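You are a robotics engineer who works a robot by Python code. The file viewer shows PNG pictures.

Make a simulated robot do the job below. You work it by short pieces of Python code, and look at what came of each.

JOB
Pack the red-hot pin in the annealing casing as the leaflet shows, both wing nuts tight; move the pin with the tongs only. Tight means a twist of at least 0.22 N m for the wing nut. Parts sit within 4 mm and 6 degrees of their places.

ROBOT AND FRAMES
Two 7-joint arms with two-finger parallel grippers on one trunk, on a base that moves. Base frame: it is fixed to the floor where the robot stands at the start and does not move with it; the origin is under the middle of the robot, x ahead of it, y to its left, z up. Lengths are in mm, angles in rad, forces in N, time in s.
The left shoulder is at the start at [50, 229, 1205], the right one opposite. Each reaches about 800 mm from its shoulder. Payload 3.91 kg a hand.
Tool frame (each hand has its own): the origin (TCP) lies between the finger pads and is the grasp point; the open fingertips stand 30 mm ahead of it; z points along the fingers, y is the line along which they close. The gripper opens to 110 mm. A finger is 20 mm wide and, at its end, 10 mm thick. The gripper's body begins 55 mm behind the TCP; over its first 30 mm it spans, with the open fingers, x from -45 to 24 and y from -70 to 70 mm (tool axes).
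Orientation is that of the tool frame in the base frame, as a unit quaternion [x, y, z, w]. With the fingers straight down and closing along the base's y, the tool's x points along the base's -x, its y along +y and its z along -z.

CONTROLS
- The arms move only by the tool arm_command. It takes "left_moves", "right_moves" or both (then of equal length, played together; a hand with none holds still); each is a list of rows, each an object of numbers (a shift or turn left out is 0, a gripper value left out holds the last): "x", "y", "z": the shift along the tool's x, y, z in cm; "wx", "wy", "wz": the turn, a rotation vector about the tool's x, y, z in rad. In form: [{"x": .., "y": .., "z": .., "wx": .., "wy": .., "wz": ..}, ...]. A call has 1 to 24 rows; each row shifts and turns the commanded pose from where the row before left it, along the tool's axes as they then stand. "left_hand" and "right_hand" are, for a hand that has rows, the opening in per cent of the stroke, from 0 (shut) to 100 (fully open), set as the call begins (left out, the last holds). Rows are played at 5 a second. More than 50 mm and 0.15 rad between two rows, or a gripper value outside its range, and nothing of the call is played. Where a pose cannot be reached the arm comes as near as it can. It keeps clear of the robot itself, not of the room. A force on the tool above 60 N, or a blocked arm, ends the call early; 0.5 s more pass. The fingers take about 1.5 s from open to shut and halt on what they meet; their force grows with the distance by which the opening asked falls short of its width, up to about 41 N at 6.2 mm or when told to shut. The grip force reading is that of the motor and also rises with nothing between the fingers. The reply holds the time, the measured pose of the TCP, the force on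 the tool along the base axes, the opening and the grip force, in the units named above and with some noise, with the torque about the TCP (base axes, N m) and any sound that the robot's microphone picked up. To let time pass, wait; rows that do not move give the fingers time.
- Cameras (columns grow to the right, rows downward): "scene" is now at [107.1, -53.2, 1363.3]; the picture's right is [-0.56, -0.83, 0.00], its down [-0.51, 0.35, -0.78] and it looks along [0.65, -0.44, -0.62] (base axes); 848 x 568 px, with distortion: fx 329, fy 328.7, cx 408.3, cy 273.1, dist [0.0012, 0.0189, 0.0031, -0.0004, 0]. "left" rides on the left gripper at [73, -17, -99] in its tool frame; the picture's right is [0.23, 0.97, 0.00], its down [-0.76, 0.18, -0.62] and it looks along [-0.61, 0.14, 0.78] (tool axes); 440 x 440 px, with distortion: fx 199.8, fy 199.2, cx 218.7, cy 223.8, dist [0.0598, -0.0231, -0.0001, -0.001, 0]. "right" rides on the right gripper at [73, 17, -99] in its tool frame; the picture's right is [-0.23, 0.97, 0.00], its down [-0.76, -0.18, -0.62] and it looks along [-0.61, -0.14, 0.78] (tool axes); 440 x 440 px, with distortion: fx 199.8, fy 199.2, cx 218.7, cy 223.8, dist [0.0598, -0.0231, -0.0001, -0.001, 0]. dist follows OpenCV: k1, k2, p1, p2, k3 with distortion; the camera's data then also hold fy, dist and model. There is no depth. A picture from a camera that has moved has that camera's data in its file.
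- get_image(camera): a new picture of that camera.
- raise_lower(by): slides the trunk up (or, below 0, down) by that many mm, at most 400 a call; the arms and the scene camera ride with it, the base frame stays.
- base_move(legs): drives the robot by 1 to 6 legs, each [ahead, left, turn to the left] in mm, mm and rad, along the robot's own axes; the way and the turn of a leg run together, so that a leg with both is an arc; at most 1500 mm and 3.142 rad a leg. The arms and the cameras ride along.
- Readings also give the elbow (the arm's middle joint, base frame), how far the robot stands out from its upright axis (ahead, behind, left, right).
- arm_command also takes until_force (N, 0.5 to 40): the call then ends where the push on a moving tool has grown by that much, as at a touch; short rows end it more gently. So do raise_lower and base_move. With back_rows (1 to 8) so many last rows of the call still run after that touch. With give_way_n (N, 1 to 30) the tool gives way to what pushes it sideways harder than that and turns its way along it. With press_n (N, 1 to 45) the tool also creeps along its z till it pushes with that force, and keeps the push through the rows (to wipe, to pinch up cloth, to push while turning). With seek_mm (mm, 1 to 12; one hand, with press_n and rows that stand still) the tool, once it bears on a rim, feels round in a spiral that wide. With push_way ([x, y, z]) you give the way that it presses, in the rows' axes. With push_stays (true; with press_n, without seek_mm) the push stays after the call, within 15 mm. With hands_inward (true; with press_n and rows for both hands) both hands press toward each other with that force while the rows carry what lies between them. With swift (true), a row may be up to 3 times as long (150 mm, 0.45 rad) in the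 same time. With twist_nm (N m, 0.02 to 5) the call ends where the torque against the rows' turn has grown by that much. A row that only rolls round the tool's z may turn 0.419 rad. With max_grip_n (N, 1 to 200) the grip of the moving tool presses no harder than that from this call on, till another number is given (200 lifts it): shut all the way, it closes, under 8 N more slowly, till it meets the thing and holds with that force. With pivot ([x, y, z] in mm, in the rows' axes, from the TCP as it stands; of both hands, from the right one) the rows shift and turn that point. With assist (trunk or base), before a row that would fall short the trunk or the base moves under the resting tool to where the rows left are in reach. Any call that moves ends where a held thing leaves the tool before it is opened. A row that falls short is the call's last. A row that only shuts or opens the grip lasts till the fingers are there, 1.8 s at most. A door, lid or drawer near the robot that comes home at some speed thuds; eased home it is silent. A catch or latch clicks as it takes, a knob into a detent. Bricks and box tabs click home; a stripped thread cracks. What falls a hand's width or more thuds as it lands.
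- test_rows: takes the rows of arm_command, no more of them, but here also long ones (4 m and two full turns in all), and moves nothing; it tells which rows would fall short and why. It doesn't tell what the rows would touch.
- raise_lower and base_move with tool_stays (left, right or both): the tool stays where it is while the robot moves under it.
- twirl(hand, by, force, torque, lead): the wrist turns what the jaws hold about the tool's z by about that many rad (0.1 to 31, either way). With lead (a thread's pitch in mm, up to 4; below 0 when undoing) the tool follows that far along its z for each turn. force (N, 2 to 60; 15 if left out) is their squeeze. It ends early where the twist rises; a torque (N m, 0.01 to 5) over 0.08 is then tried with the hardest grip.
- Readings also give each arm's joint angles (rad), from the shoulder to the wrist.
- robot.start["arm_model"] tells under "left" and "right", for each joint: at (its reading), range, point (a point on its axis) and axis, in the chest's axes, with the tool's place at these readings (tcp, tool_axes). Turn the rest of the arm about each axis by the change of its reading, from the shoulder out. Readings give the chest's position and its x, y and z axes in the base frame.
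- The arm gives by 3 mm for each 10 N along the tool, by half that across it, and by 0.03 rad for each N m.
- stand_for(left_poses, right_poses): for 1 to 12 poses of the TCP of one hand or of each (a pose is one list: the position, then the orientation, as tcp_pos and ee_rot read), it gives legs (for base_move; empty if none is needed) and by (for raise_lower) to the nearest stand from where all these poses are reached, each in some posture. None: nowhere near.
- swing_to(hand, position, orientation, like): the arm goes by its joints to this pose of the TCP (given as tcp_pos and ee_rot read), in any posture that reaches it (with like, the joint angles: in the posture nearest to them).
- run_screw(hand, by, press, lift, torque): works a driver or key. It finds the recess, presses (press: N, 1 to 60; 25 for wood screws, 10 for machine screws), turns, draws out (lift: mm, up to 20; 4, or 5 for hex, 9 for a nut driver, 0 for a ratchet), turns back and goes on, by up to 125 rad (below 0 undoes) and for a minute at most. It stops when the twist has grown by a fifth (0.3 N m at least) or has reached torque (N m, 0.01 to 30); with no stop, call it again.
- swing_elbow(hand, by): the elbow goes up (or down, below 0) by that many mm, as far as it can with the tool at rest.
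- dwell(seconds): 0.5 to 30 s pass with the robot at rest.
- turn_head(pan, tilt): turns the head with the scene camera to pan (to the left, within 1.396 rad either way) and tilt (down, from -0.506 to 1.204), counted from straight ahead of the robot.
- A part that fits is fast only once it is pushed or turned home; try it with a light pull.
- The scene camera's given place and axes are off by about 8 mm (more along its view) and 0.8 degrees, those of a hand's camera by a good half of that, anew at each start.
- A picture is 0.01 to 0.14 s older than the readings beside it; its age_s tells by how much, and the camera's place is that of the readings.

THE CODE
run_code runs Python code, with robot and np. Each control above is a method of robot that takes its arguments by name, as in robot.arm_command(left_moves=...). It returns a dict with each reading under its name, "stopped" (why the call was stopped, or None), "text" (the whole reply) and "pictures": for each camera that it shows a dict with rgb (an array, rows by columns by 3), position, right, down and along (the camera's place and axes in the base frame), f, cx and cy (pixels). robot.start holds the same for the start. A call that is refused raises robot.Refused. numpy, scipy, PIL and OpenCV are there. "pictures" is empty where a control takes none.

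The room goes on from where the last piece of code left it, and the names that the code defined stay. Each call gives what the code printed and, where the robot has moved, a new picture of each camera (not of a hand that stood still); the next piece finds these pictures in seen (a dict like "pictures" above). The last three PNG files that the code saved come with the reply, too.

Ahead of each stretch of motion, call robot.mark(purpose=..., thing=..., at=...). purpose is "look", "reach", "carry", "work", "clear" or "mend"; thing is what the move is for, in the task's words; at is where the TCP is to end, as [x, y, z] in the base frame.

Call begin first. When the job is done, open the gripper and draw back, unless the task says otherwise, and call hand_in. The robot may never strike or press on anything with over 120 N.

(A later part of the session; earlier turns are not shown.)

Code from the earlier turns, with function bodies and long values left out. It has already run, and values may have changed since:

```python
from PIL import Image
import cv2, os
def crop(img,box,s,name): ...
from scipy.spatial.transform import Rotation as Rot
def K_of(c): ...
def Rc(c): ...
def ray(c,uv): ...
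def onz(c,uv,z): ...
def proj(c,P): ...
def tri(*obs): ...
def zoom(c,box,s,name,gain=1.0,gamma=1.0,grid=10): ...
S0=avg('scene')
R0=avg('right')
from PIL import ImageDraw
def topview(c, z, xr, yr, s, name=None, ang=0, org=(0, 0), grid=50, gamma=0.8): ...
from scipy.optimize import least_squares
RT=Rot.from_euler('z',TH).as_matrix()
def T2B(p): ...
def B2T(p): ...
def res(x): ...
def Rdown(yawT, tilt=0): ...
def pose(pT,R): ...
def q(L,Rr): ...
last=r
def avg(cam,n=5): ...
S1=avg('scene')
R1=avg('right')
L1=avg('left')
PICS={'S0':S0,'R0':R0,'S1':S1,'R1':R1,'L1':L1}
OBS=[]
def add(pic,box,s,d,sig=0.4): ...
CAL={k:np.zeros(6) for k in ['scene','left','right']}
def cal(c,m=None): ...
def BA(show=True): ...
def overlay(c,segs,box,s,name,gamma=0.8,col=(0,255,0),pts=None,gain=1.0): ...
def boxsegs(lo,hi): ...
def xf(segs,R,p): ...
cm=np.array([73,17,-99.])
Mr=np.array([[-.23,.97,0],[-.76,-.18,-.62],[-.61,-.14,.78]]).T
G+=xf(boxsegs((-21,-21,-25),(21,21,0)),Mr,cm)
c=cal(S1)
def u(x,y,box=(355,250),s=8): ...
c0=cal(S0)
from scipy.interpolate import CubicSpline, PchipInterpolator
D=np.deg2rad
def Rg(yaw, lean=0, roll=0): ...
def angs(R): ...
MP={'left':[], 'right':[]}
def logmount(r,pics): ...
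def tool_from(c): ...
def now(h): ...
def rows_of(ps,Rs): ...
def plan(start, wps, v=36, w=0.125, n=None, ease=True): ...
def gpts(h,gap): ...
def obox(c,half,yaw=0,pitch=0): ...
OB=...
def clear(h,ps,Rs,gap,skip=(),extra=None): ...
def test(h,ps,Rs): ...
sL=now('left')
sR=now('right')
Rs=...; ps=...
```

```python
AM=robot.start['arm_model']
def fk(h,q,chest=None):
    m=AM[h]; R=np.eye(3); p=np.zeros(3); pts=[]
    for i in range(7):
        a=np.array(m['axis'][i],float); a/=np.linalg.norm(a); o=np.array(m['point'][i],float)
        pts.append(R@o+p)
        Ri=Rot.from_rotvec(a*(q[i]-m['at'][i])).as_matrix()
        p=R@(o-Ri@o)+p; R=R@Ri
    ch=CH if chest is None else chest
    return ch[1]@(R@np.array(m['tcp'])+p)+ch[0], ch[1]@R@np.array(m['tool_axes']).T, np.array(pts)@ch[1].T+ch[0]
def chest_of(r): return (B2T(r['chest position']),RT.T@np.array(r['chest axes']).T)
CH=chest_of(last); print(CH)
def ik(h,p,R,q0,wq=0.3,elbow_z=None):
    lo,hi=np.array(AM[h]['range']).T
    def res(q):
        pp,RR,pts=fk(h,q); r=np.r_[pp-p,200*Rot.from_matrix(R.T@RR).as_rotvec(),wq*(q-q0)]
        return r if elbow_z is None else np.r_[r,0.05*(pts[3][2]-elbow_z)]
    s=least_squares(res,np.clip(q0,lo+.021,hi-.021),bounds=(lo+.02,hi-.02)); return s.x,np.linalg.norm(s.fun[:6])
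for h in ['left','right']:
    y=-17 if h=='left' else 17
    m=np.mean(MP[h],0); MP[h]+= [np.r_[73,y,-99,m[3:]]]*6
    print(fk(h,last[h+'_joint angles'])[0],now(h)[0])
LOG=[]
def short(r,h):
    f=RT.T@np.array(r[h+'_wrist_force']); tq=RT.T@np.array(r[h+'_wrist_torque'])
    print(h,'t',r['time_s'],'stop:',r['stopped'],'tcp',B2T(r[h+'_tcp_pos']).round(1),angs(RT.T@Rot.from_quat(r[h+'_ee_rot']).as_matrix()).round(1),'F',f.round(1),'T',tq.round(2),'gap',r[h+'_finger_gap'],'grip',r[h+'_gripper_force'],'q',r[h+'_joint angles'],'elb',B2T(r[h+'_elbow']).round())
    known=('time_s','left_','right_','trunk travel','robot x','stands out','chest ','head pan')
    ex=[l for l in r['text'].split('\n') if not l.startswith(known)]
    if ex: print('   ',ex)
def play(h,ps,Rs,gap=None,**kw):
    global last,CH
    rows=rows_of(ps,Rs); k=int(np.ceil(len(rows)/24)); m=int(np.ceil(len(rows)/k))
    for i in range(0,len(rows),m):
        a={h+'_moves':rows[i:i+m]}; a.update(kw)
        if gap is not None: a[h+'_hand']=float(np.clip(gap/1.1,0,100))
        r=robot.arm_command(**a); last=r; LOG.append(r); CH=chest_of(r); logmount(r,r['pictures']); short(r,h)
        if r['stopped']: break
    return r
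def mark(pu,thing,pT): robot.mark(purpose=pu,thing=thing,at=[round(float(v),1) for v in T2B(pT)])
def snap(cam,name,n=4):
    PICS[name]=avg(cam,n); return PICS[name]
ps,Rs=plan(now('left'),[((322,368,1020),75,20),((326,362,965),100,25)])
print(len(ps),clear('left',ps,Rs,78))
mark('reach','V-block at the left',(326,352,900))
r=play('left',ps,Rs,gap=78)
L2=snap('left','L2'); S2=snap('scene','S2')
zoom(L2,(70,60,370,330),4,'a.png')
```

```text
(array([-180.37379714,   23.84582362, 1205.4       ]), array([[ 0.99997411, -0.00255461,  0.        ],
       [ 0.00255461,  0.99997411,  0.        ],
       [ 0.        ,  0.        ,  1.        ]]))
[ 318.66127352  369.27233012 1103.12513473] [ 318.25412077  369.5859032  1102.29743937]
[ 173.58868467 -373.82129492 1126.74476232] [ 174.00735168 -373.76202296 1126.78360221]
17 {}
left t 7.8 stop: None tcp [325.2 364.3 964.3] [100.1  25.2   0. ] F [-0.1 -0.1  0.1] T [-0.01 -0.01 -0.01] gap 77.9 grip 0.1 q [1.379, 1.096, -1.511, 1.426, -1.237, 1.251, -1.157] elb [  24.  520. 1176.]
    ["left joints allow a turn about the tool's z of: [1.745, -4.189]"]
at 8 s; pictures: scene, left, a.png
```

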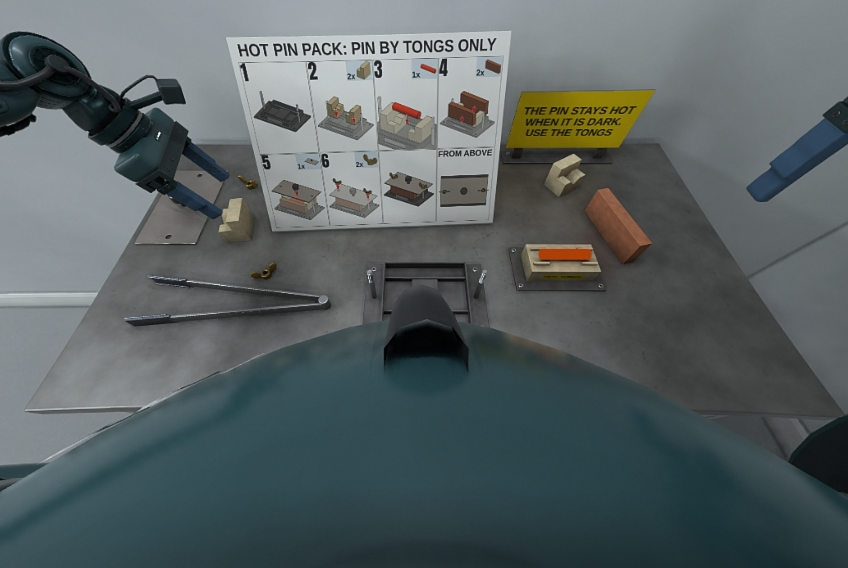

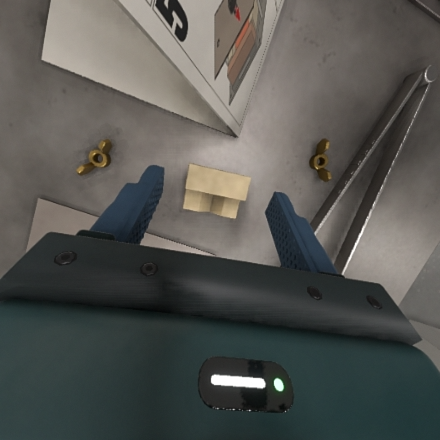

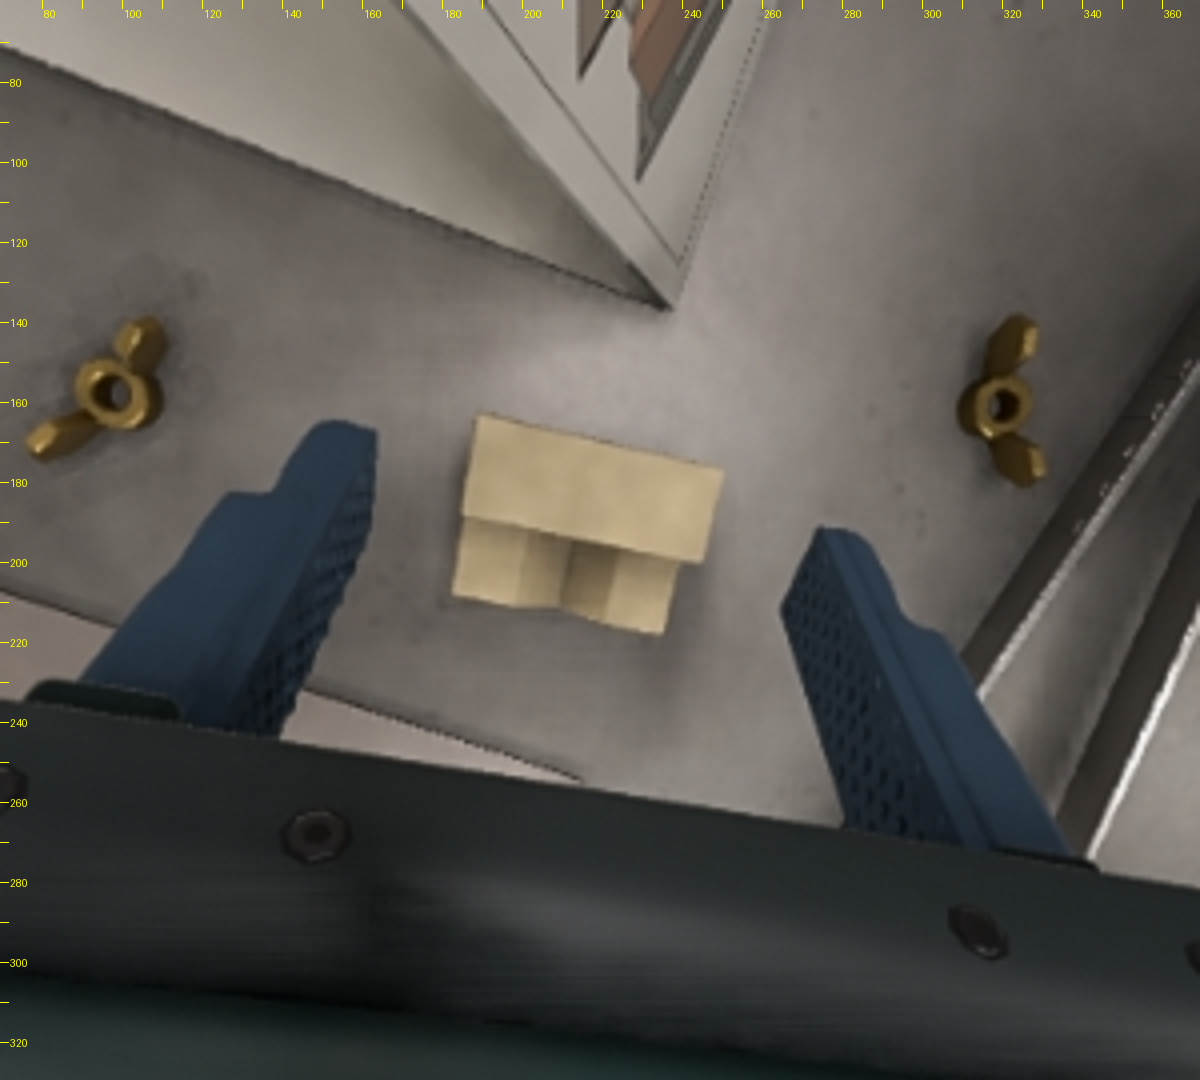

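```python
add('L2',(70,60),4,dict(v1FaR=(478,413),v1NR=(724,470),v1NL=(702,565),v1FaL=(462,516),v1sh=(662,635),nut1=(1000,404),nut2=(108,390),leafBL=(672,307)))
OBS.append(('L2','hinge',np.array([429.5,74.]),0.7))
FING=[] # (pic, hand, gap, sx, sy, uv)
def addf(pic,box,s,gap,d):
    for (sx,sy),(x,y) in d.items(): FING.append((pic,gap,sx,sy,np.array([x/s+box[0]-0.5,y/s+box[1]-0.5])))
addf('L2',(70,60),4,77.9,{(1,-1):(377,431),(-1,-1):(372,506),(1,1):(819,527),(-1,1):(780,608)})
addf('R0',(40,160),6,110,{(1,-1):(650,318),(-1,-1):(712,425)})
addf('R0',(240,160),6,110,{(1,1):(382,130),(-1,1):(378,268)})
FP=np.array([10.,30.,0.])
def BA(show=True,only=None):
    global FP
    from collections import Counter
    cnt=Counter(o[1] for o in OBS); names=[n for n in cnt if cnt[n]>=2]
    ob=[o for o in OBS if cnt[o[1]]>=2]
    P0=np.array([tri(*[(cal(PICS[o[0]]),o[2]) for o in ob if o[1]==n])[0] for n in names])
    cams=['scene','left','right']; idx={n:i for i,n in enumerate(names)}
    by={p:[o for o in ob if o[0]==p] for p in PICS}; by={p:v for p,v in by.items() if v}
    pri=np.array([[.01]*3+[6,6,8],[.006]*3+[3,3,4],[.006]*3+[3,3,4]])
    TF={f[0]:tool_from(PICS[f[0]]) for f in FING}
    def res(x):
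        m=x[:18].reshape(3,6);P=x[21:].reshape(-1,3);out=[]; w,zt,dg=x[18:21]
        for p,v in by.items():
            c=cal(PICS[p],m[cams.index(PICS[p]['cam'])])
            out.append(((proj(c,P[[idx[o[1]] for o in v]])-np.array([o[2] for o in v]))/np.array([o[3] for o in v])[:,None]).ravel())
        for p in TF:
            c=cal(PICS[p],m[cams.index(PICS[p]['cam'])]); F=[f for f in FING if f[0]==p]
            W=np.array([T2B(TF[p][0]+TF[p][1]@np.array([f[2]*w,f[3]*(f[1]/2+dg),zt])) for f in F])
            out.append(((proj(c,W)-np.array([f[4] for f in F]))/0.5).ravel())
        out.append((m/pri).ravel()); out.append((x[18:21]-[10,30,0])/[1,0.7,0.5]); return np.concatenate(out)
    x0=np.concatenate([np.concatenate([CAL[k] for k in cams]),FP,P0.ravel()])
    s=least_squares(res,x0,x_scale='jac',loss='soft_l1',f_scale=1.5)
    cov=np.linalg.inv(s.jac.T@s.jac); sd=np.sqrt(np.diag(cov))
    for i,k in enumerate(cams):
        CAL[k]=s.x[6*i:6*i+6]; print(k,CAL[k].round(4),sd[6*i:6*i+6].round(4))
    FP=s.x[18:21]
    P=s.x[21:].reshape(-1,3); r=s.fun[:-21].reshape(-1,2); print('rms',np.sqrt((r**2).mean()).round(2),'finger',FP.round(2))
    ol=[o for v in by.values() for o in v]+[f for p in TF for f in FING if f[0]==p]
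    print([(o[0],o[1],rr.round(1).tolist()) for o,rr in zip(ol,r) if np.abs(rr).max()>2.2])
    PT={n:B2T(P[i]) for n,i in idx.items()}
    for n,i in idx.items():
        if show and (only is None or n.startswith(only)): print(n,PT[n].round(1),sd[21+3*i:24+3*i].round(1))
    return PT
PT=BA(only=('v1','nut','stud','hinge','c','lid','hole'))
```

```text
scene [-0.0099 -0.0104 -0.0072 -1.3853 -4.4231 -5.1043] [0.0015 0.001  0.0009 0.9472 0.9218 1.1996]
left [-0.0021  0.0059 -0.0025 -0.842   2.4211 -0.749 ] [0.0034 0.002  0.0019 0.4277 0.6155 1.4137]
right [  0.0013   0.002    0.0003  -4.414  -10.1588  -1.0354] [0.0021 0.0014 0.0009 0.3285 0.5826 1.1152]
rms 0.74 finger [ 9.18 29.75  1.17]
[('L2', 77.9, [-0.2, 9.0])]
crBL [ 282.4 -157.9  854.1] [2.9 2.9 4.6]
crFL [ 207.1 -157.8  855.4] [0.8 0.7 1.4]
crFR [ 207.5 -291.9  856.3] [0.8 0.7 1.5]
ctBL [ 271.7 -168.4  886.3] [1.1 0.7 1.6]
ctBR [ 272.5 -280.5  886.6] [1.  0.8 1.7]
ctFL [ 216.5 -169.   886.3] [0.9 0.7 1.4]
ctFR [ 217.2 -280.9  887.1] [0.9 0.7 1.5]
lidFaL [489.6 541.6 854.7] [2.5 0.9 2.2]
lidFaR [493.8 430.9 851.6] [2.1 0.7 2.2]
lidNR [292.1 428.  853.7] [0.8 0.6 1.6]
lidNL [291.2 539.4 853.5] [1.  0.8 1.7]
holeFa [476.1 486.1 854.1] [2.2 0.8 2.2]
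holeN [306.9 484.  855.2] [0.9 0.7 1.7]
v1FaL [353.1 359.9 907.1] [0.4 0.4 1.5]
v1FaR [357.1 338.6 906.6] [0.4 0.4 1.5]
v1NR [302.9 329.2 906.2] [0.4 0.4 1.3]
v1NL [298.9 350.4 906.9] [0.3 0.4 1.3]
v1sh [295.1 372.1 884.3] [0.4 0.4 1.5]
v1NRb [303.  329.8 852. ] [0.7 0.7 2. ]
nut1 [225.5 280.5 861. ] [0.5 0.5 1.3]
nut2 [444.6 367.5 861.6] [1.  0.5 2.1]
hinge [167.3 168.4 873.2] [0.7 0.6 1.2]
cBL [234.5  93.1 860.2] [1.9 0.9 2.5]
cBR [237.7 -82.7 858.3] [1.1 0.9 1.7]
studL [181.5  89.1 935.9] [1.4 0.6 1.8]
studR [184.2 -78.9 934.7] [1.5 1.2 2.2]
cFL [128.1  92.4 857.7] [1.8 0.9 2.2]
cFR [128.2 -83.7 858.4] [1.2 0.8 1.8]
at 8 s; pictures: none, as the robot has not moved
```

```python
FING=[f for f in FING if not (f[0]=='L2' and f[2]==-1 and f[3]==-1)]
PT=BA(only=('v1','nut','stud'))
def Tsegs(segs,R=np.eye(3),p=np.zeros(3)): return [(T2B(R@a+p),T2B(R@b+p)) for a,b in segs]
def fsegs(gap): return boxsegs((-10,gap/2,-55),(10,gap/2+10,30))+boxsegs((-10,-gap/2-10,-55),(10,-gap/2,30))
p,R=tool_from(L2); print(p,angs(R))
overlay(cal(L2),Tsegs(fsegs(77.9),R,p),(110,140,330,280),6,'a.png',gamma=0.6)
p,R=tool_from(R1)
overlay(cal(R1),Tsegs(fsegs(110),R,p),(70,160,400,320),4,'b.png',gamma=0.6)
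p,R=tool_from(L2)
overlay(cal(S2),Tsegs(fsegs(77.9),R,p),(110,100,280,250),6,'c.png',gamma=0.6)
```

```text
scene [-0.01   -0.0103 -0.0071 -1.4571 -4.4639 -4.9599] [0.0016 0.001  0.0009 0.9502 0.9287 1.2118]
left [-0.0026  0.0052 -0.002  -0.7462  2.1921 -0.6554] [0.0034 0.002  0.0019 0.4475 0.6323 1.4059]
right [  0.0017   0.002    0.0002  -4.42   -10.0236  -1.0002] [0.0021 0.0014 0.0009 0.3281 0.6068 1.1502]
rms 0.52 finger [ 9.33 29.55  1.09]
[]
v1FaL [353.2 359.8 907. ] [0.4 0.4 1.5]
v1FaR [357.1 338.5 906.5] [0.4 0.4 1.5]
v1NR [302.9 329.1 906.2] [0.4 0.4 1.3]
v1NL [298.9 350.3 906.8] [0.3 0.4 1.3]
v1sh [295.2 372.1 884.2] [0.4 0.4 1.5]
v1NRb [303.  329.8 851.9] [0.7 0.7 2. ]
nut1 [225.5 280.5 860.9] [0.5 0.5 1.3]
nut2 [444.7 367.4 861.6] [1.1 0.5 2.2]
studL [181.5  89.1 935.8] [1.4 0.6 1.9]
studR [184.3 -78.9 934.6] [1.5 1.2 2.2]
[326.63217862 362.53452992 964.5326468 ] [99.90511855 25.17268132 -0.06529111]
at 8 s; pictures: a.png, b.png, c.png
```

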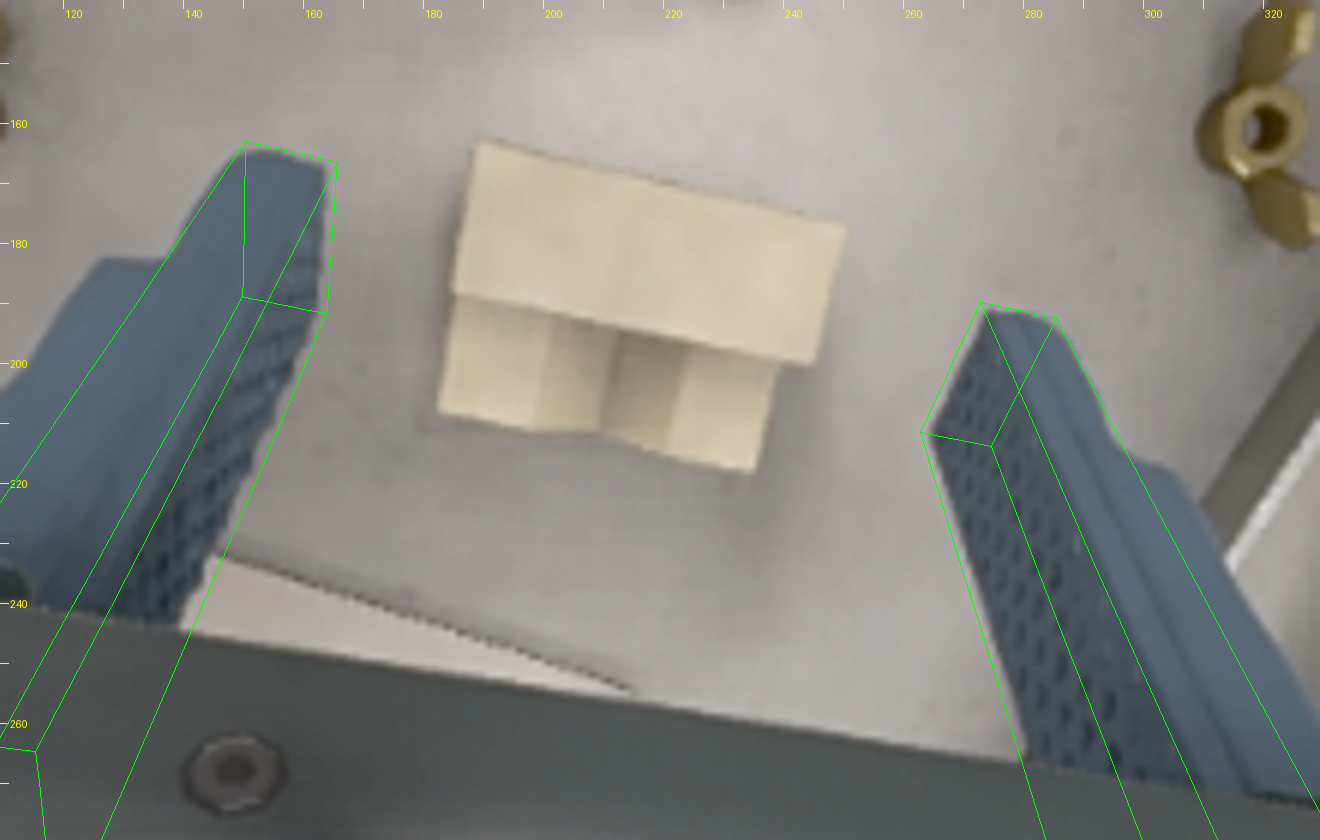

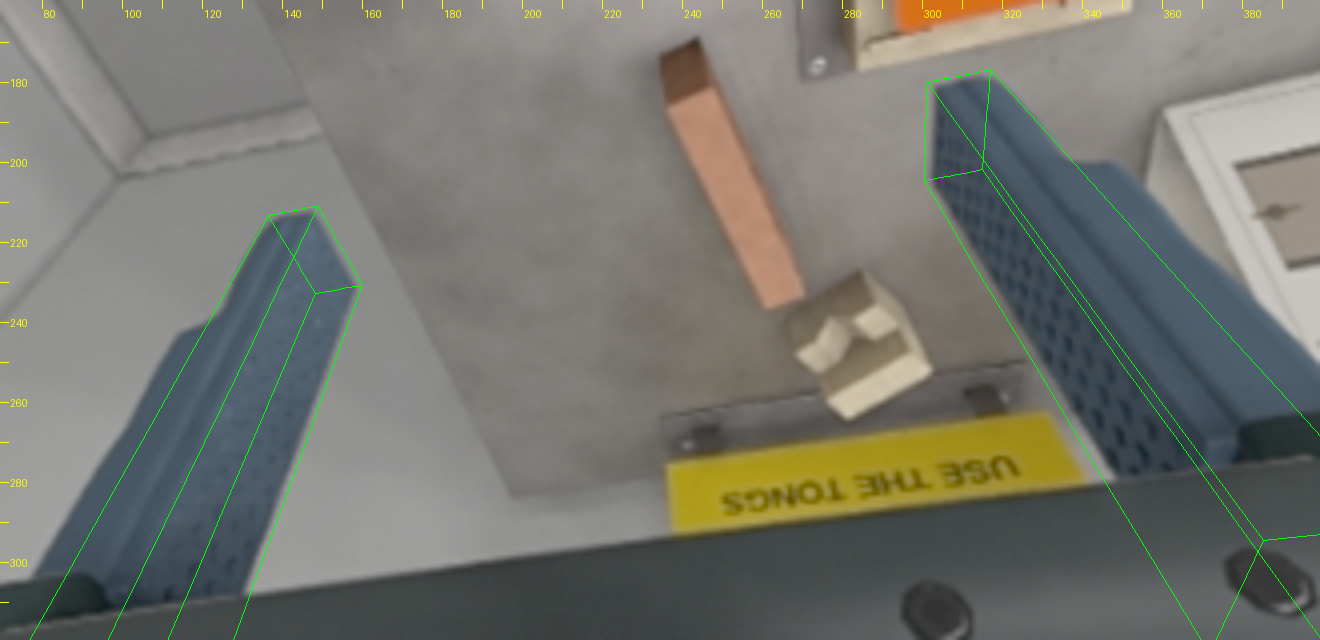

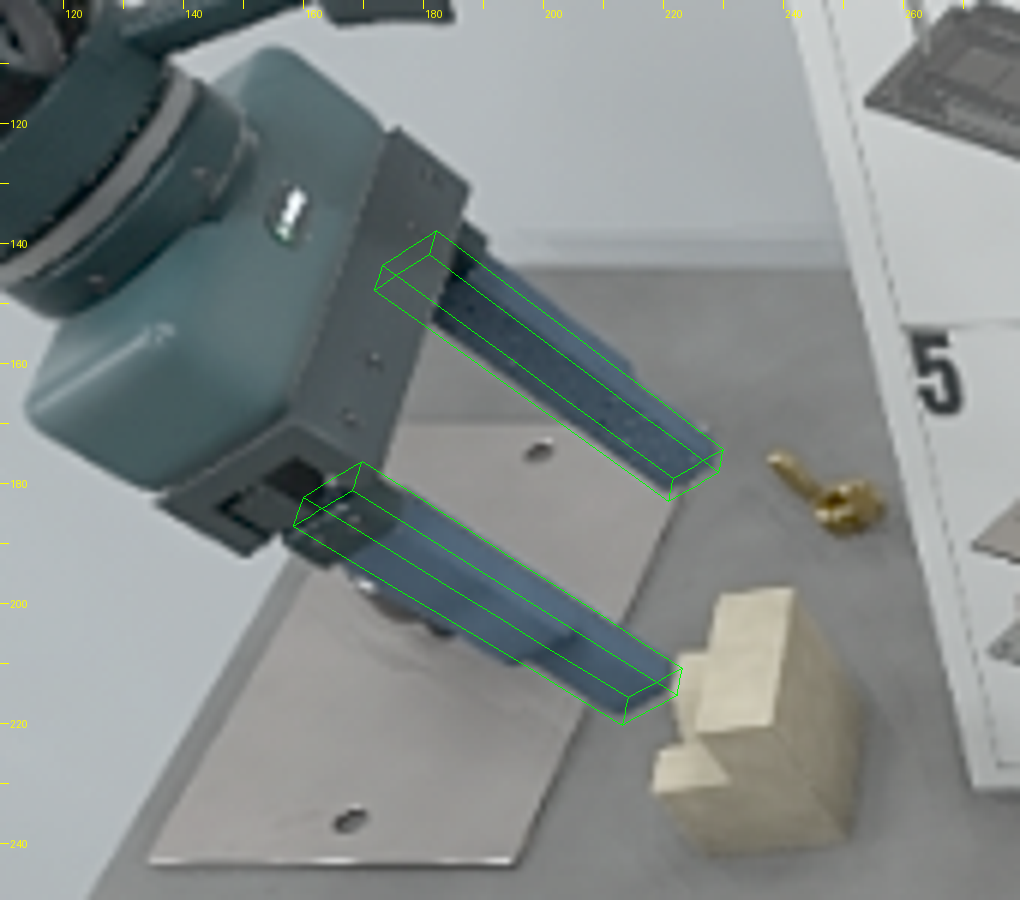

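```python
g=np.array([326.05,355.05,901])
ps,Rs=plan(now('left'),[((326.05,356,925),99.9,25),(g,99.9,25)],v=22)
print(len(ps),clear('left',ps,Rs,78))
r=play('left',ps,Rs)
def grip(h,gap,**kw):
    global last
    r=robot.arm_command(**{h+'_moves':[{}],h+'_hand':float(gap/1.1)},**kw); last=r; LOG.append(r); logmount(r,r['pictures']); short(r,h); return r
r=grip('left',0,max_grip_n=30)
L3=snap('left','L3'); p,R=tool_from(L3); print(p,angs(R))
zoom(L3,(120,120,330,290),6,'a.png')
```

```text
6 {'table': 17.6}
left t 9.2 stop: None tcp [326.4 355.6 900.3] [99.9 24.7  0. ] F [1.  0.4 0. ] T [ 0.01  0.04 -0.02] gap 77.9 grip 0.0 q [1.262, 1.044, -1.534, 1.375, -1.267, 1.127, -1.204] elb [  32.  510. 1152.]
    ["left joints allow a turn about the tool's z of: [1.745, -4.538]"]
left t 10.8 stop: None tcp [326.4 355.6 900.5] [99.9 24.7  0. ] F [ 0.2 -0.1  1. ] T [ 0.01  0.   -0.02] gap 55.7 grip 24.5 q [1.262, 1.044, -1.534, 1.375, -1.267, 1.127, -1.203] elb [  32.  510. 1152.]
    ["left joints allow a turn about the tool's z of: [1.745, -4.538]"]
[328.23518116 355.27752073 901.21303756] [99.85692391 24.73022156 -0.03635453]
at 11 s; pictures: scene, left, a.png
```

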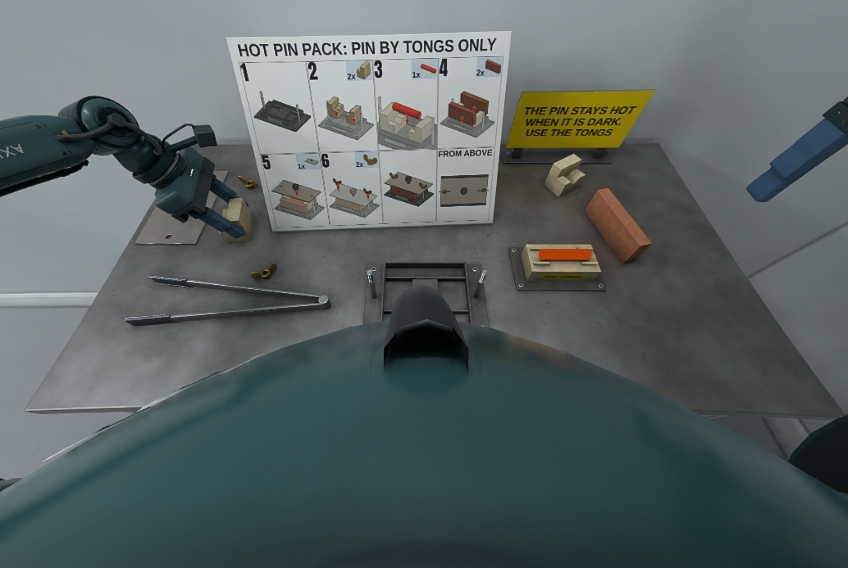

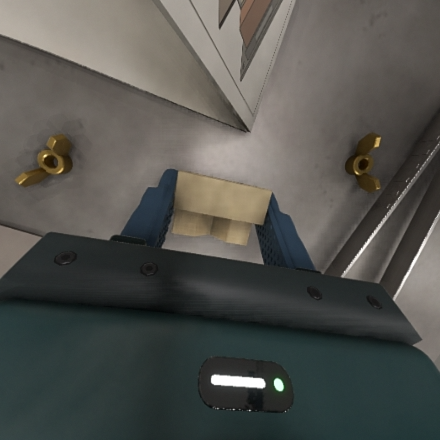

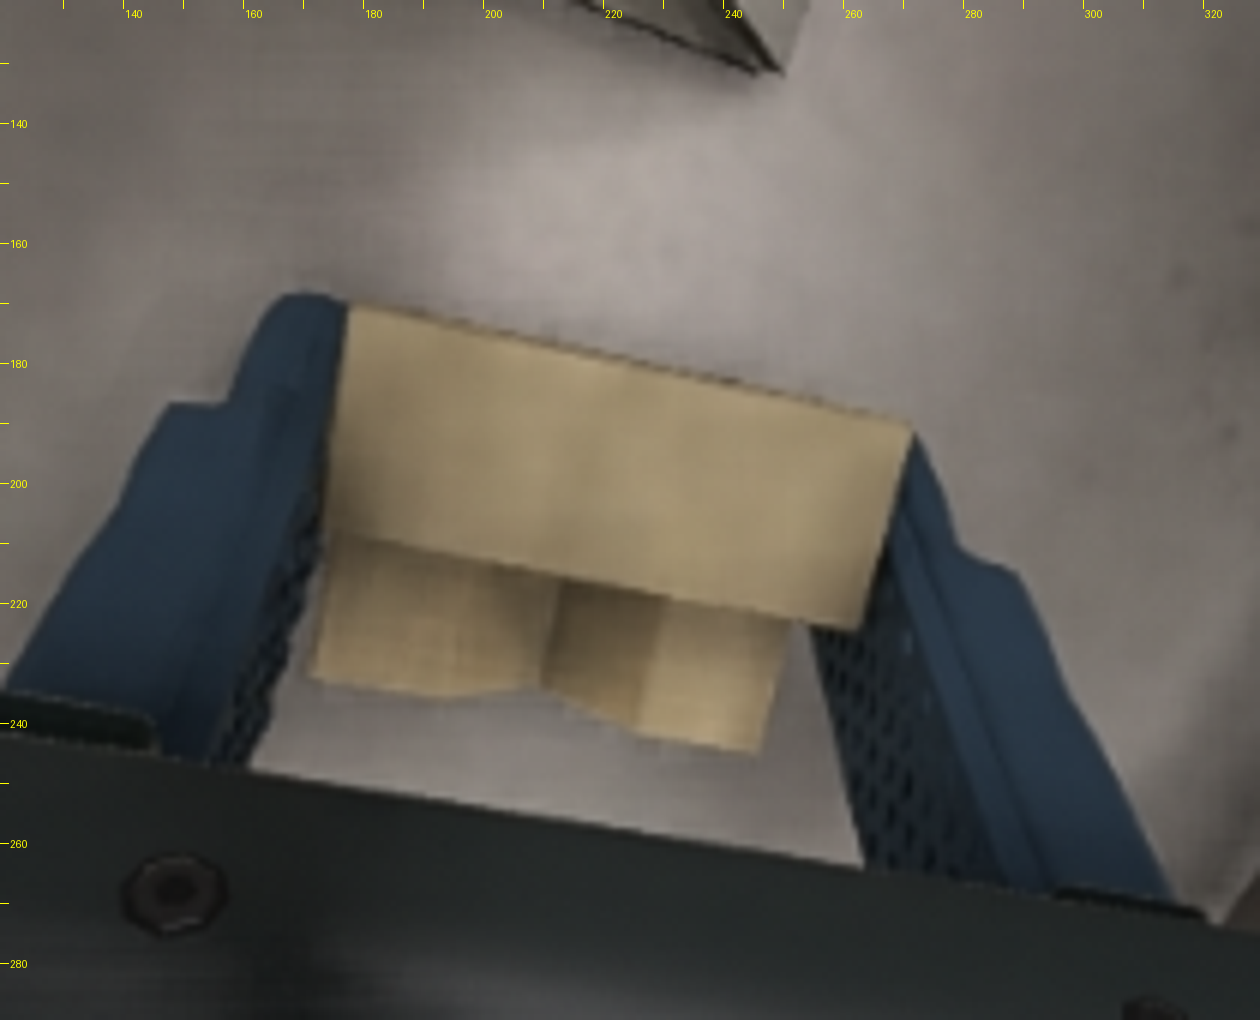

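```python
print(np.array(MP['left'])[:,:3].round(2))
for r in LOG:
    print(B2T(r['left_tcp_pos']).round(1), B2T(r['right_tcp_pos']).round(1), B2T(r['chest position']).round(1), r['robot x, y, heading'], {k:B2T(v['position']).round(1) for k,v in r['pictures'].items()})
print({k:B2T(v['position']).round(1) for k,v in seen.items()}, B2T(L3['position']),L3['sd'], B2T(L2['position']),B2T(S1['position']),B2T(S2['position']),B2T(R1['position']))
for i in range(3): print([B2T(robot.get_image(camera=k)['pictures'][k]['position']).round(1) for k in ['left','right','scene']])
c=cal(L3)
for n,uv in [('leafBL',(782/6+119.5,77/6+119.5))]: print(proj(c,T2B(PT[n])),uv)
print(proj(c,[T2B(PT[n]) for n in ['v1FaR','v1NR','v1NL','v1FaL','v1sh']]), np.array([(348,303),(914,428),(859,631),(325,530),(758,756)])/6+119.5)
```

```text
[[ 73.73 -15.45 -99.  ]
 [ 72.95 -15.53 -99.9 ]
 [ 73.   -17.   -99.  ]
 [ 73.   -17.   -99.  ]
 [ 73.   -17.   -99.  ]
 [ 73.   -17.   -99.  ]
 [ 73.   -17.   -99.  ]
 [ 73.   -17.   -99.  ]]
[325.2 364.3 964.3] [ 173.1 -374.3 1125.7] [-181.2   25.1 1205. ] [253.0, -279.3, -0.407] {}
[326.4 355.6 900.3] [ 173.1 -374.3 1125.6] [-181.1   25.1 1205. ] [253.0, -279.3, -0.407] {}
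[326.4 355.6 900.5] [ 173.1 -374.3 1125.6] [-181.1   25.1 1205. ] [253.0, -279.3, -0.407] {}
{'scene': array([ -76.1,   24.6, 1334.1]), 'right': array([ 101.3, -356.8, 1226.1]), 'left': array([ 349. ,  333.6, 1021.8])} [ 348.9534074   333.58508579 1021.8       ] [0. 0. 0.] [ 347.26851805  341.78820397 1085.3       ] [ -76.14403429   24.56452812 1335.2       ] [ -76.09178866   24.69594499 1334.2       ] [ 101.33323794 -356.83561326 1226.1       ]
[array([ 349. ,  333.6, 1021.8]), array([ 101.3, -356.8, 1226.1]), array([ -76.1,   24.6, 1334.1])]
[array([ 349. ,  333.6, 1021.8]), array([ 101.3, -356.8, 1226.1]), array([ -76.1,   24.6, 1334.1])]
[array([ 349. ,  333.6, 1021.8]), array([ 101.3, -356.8, 1226.1]), array([ -76.1,   24.6, 1334.1])]
[[251.69333801 131.39002933]] (249.83333333333334, 132.33333333333334)
[[182.38701953 170.92776084]
 [274.78660081 191.0386749 ]
 [266.057435   225.80366414]
 [176.59043085 209.11112731]
 [248.45768323 245.74274824]] [[177.5        170.        ]
 [271.83333333 190.83333333]
 [262.66666667 224.66666667]
 [173.66666667 207.83333333]
 [245.83333333 245.5       ]]
at 11 s; pictures: none, as the robot has not moved
```

```python
def multi(items,name):
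    ims=[]
    for it in items:
        c,box,s=it[:3]; overlay(c,it[3] if len(it)>3 else [],box,s,'tmp.png',pts=it[4] if len(it)>4 else None,gamma=0.7); ims.append(Image.open('tmp.png').copy())
    os.remove('tmp.png')
    W=sum(i.width for i in ims);H=max(i.height for i in ims);o=Image.new('RGB',(W,H));x=0
    for i in ims:o.paste(i,(x,0));x+=i.width
    o.save(name)
pp=[T2B(PT[n]) for n in ['nut1','nut2','leafBL']]
multi([(cal(L3),(10,125,80,195),7,[],pp),(cal(L3),(330,125,400,195),7,[],pp),(cal(L3),(230,110,270,150),10,[],pp)],'a.png')
multi([(cal(L2),(60,125,130,195),7,[],pp),(cal(L2),(285,125,355,195),7,[],pp),(cal(L2),(218,115,258,155),10,[],pp)],'b.png')
```

```text
at 11 s; pictures: a.png, b.png
```

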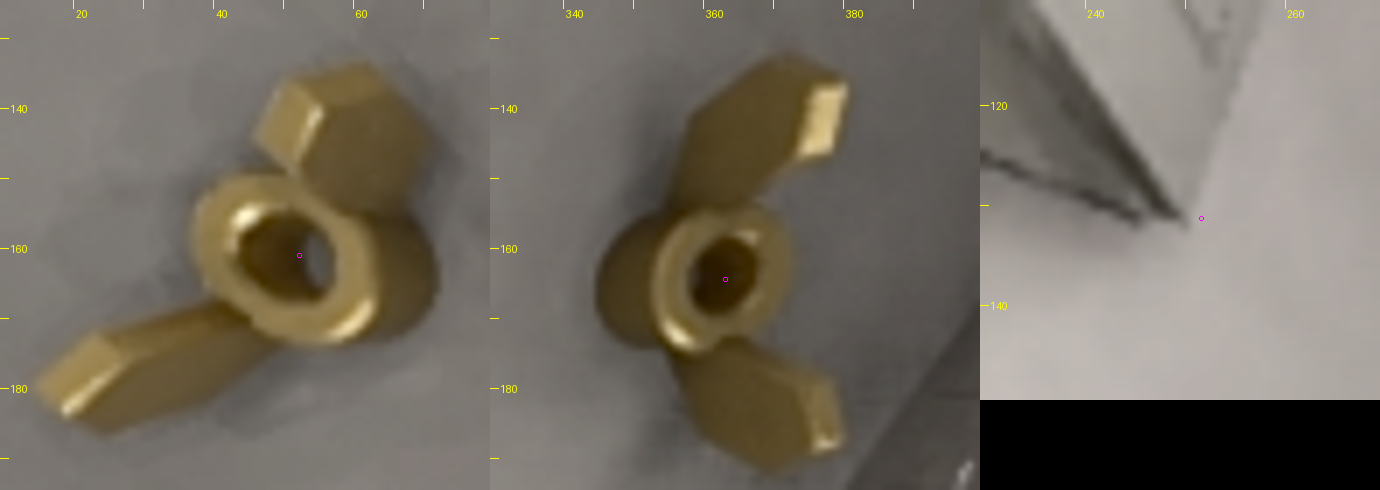

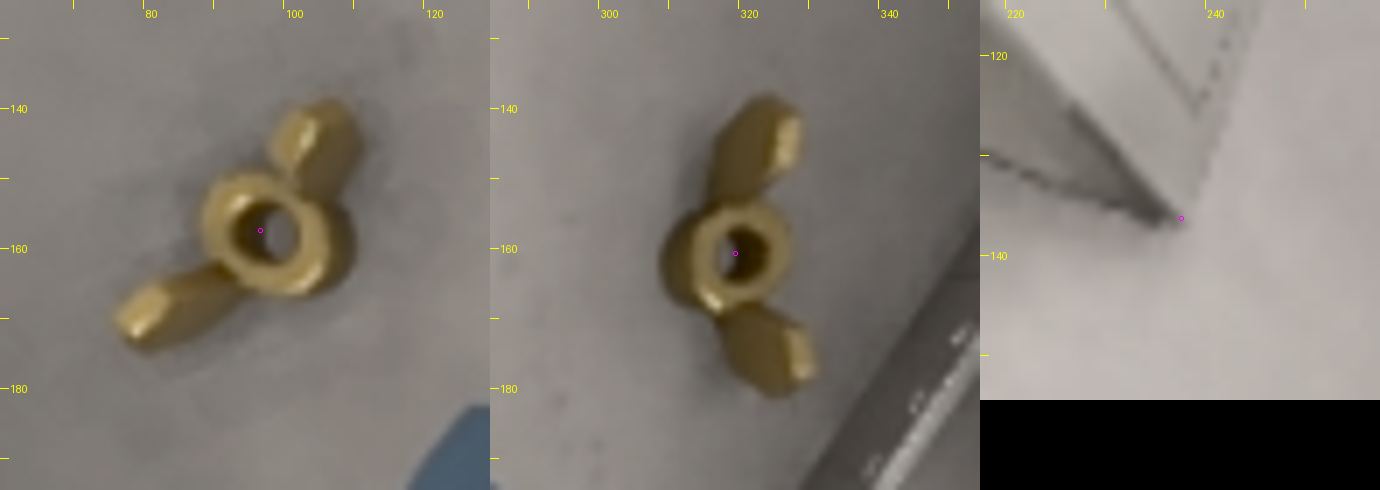

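```python
def blockpts(p,R,lean):  # points of held V-block in tool frame
    Rl=Rg(0,lean); P=[(x,y,z) for x in(-22,22) for y in(-28,28) for z in (-49,5)]
    return np.array(P,float)@Rl
st=now('left')
ps,Rs=plan(st,[((326,355,935),99.9,24.7),((270,290,1000),97,24.7),((190,60,1005),92,24.7),((183.6,-32,975),91,24.7),((183.6,-38.9,935),91,24.7)])
print(len(ps),clear('left',ps,Rs,56,extra=blockpts(*st,24.7),skip=('table',)))
mark('carry','V-block to the casing\'s right pocket',(183.6,-38.9,906))
r=play('left',ps,Rs)
L4=snap('left','L4'); S4=snap('scene','S4'); p,R=tool_from(L4); print(p,angs(R))
zoom(L4,(90,70,360,290),5,'a.png',gamma=0.6)
```

```text
17 {'leaflet': 31.7, 'leafback': 1.1, 'studL': 20.6, 'studR': 26.5, 'rim': 11.5}
left t 13.2 stop: stopped in row 10 (left hand): the held thing left the tool; the commanded pose is now the measured one tcp [ 215.7  174.6 1004.7] [94.3 24.5  0.2] F [-0.6  0.5  0.1] T [-0.01 -0.01 -0.01] gap 30.6 grip 0.1 q [1.461, 1.009, -1.527, 2.084, -1.464, 1.169, -0.463] elb [  51.  508. 1187.]
    ["left joints allow a turn about the tool's z of: [2.443, -3.491]", 'heard: thud', 'stopped in row 10 (left hand): the held thing left the tool; the commanded pose is now the measured one']
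[ 217.06640933  173.14732061 1006.21202579] [94.36413839 24.38598661  0.14717433]
at 14 s; pictures: scene, left, a.png
```

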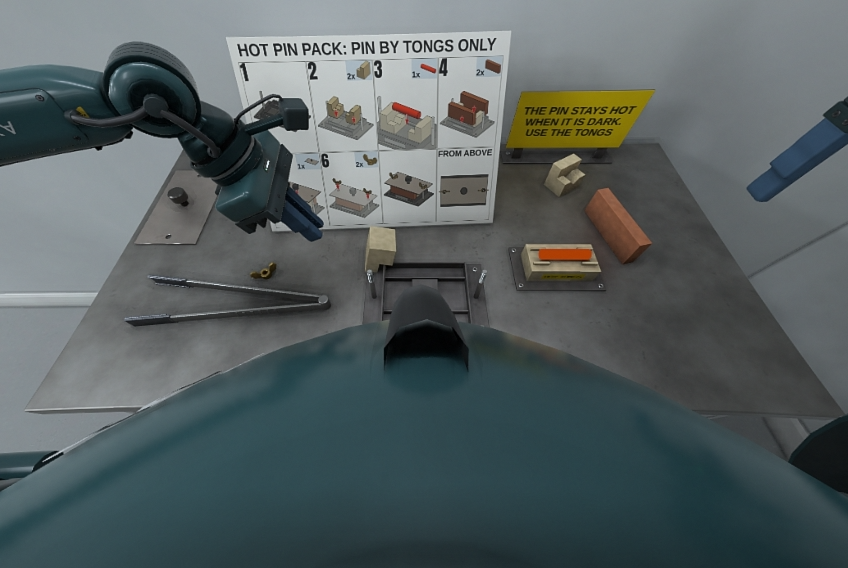

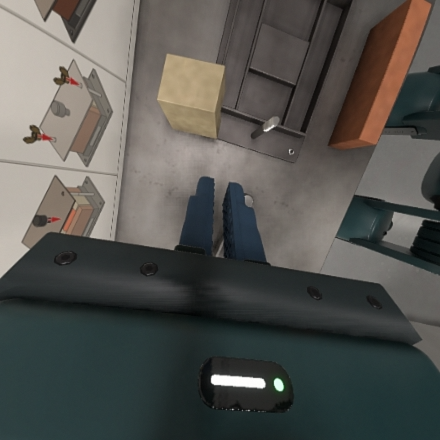

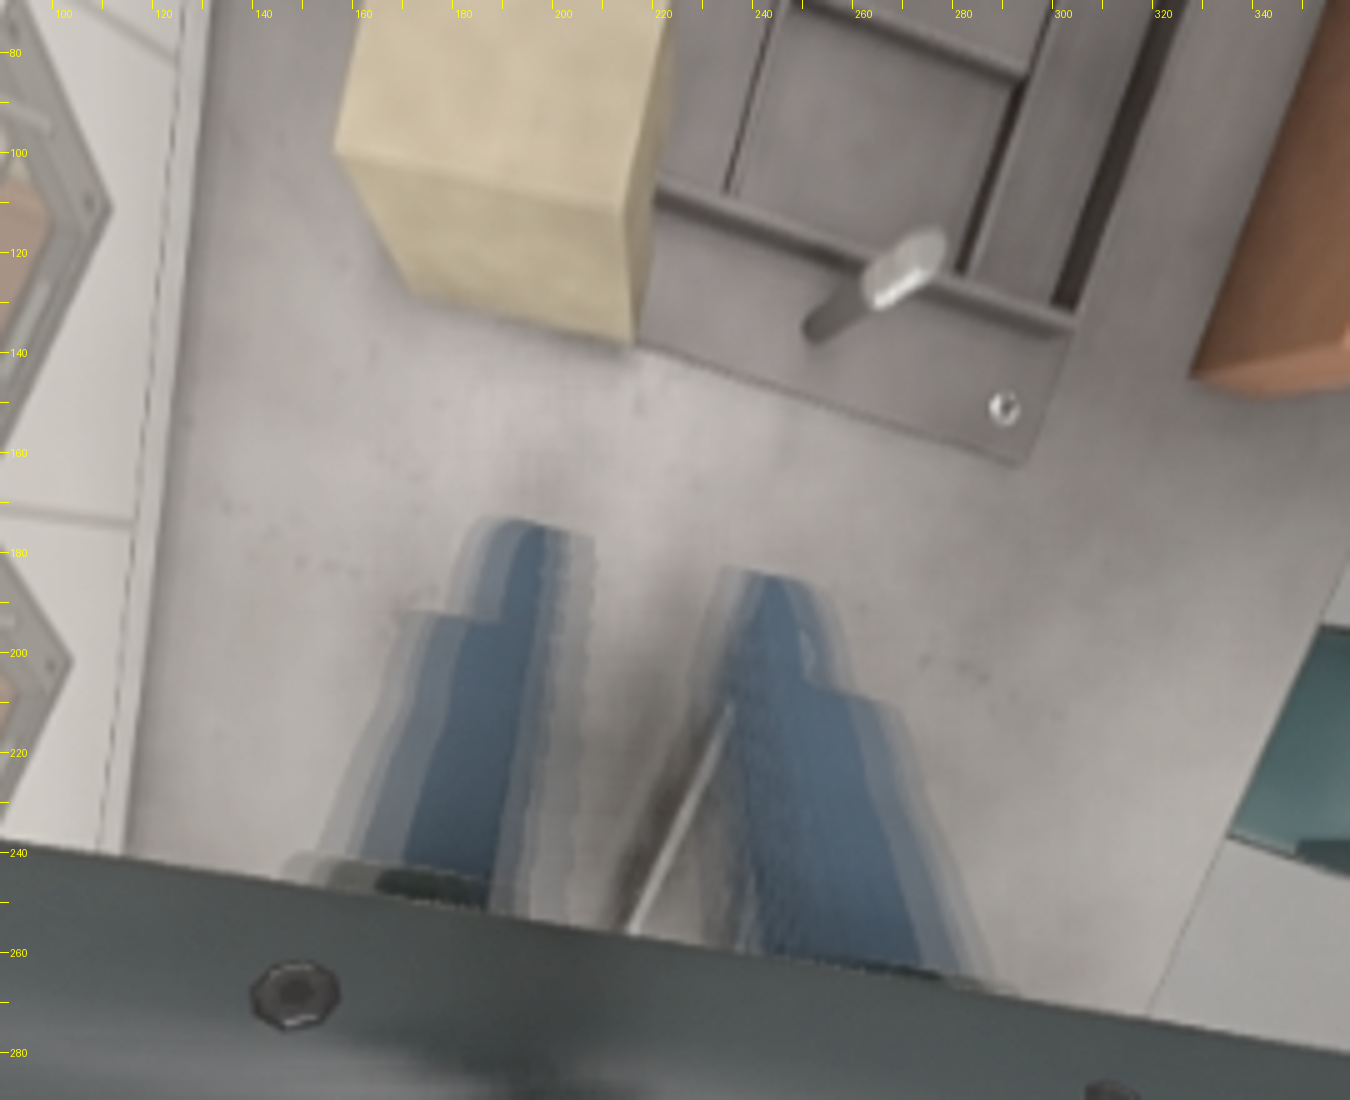

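```python
L4=snap('left','L4'); S4=snap('scene','S4'); R4=snap('right','R4')
print(LOG[-1]['text'])
multi([(cal(L4),(140,30,250,160),6),(cal(S4),(350,215,415,285),11)],'a.png')
zoom(R4,(330,0,440,200),5,'b.png',gamma=0.7)
d=np.abs(S4['rgb'].astype(int)-S2['rgb']).max(2); Image.fromarray(np.clip(d*4,0,255).astype(np.uint8)).save('c.png')
```

```text
time_s: 13.2
left_tcp_pos: [678.2, -300.1, 1004.7]
left_ee_rot: [-0.567, 0.796, -0.125, -0.172]
left_wrist_force: [-0.3, 0.7, 0.1]
left_wrist_torque: [-0.01, -0.01, -0.01]
left_finger_gap: 30.6
left_gripper_force: 0.1
left_joint angles: [1.461, 1.009, -1.527, 2.084, -1.464, 1.169, -0.463]
left_elbow: [658.9, 71.4, 1186.8]
right_tcp_pos: [422.3, -785.8, 1127.2]
right_ee_rot: [0.201, 0.98, -0.001, 0.0]
right_wrist_force: [-0.3, 0.3, -0.5]
right_wrist_torque: [0.01, -0.01, 0.0]
right_finger_gap: 110.0
right_gripper_force: 0.0
right_joint angles: [-0.141, 1.847, 0.344, 1.993, -1.239, 1.632, -2.642]
right_elbow: [121.4, -793.2, 1292.3]
left joints allow a turn about the tool's z of: [2.443, -3.491]
trunk travel left (down, up): [-424.0, 79.0]
robot x, y, heading: [253.0, -279.1, -0.407]
stands out: [453.0, 295.0, 543.0, 593.0]
chest position: [255.4, -279.0, 1203.4]
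chest axes: [[0.9194, -0.3934, 0.0004], [0.3934, 0.9194, -0.0013], [0.0002, 0.0013, 1.0]]
head pan, tilt: [0.0, 1.002]
heard: thud
stopped in row 10 (left hand): the held thing left the tool; the commanded pose is now the measured one
at 14 s; pictures: a.png, b.png, c.png
```

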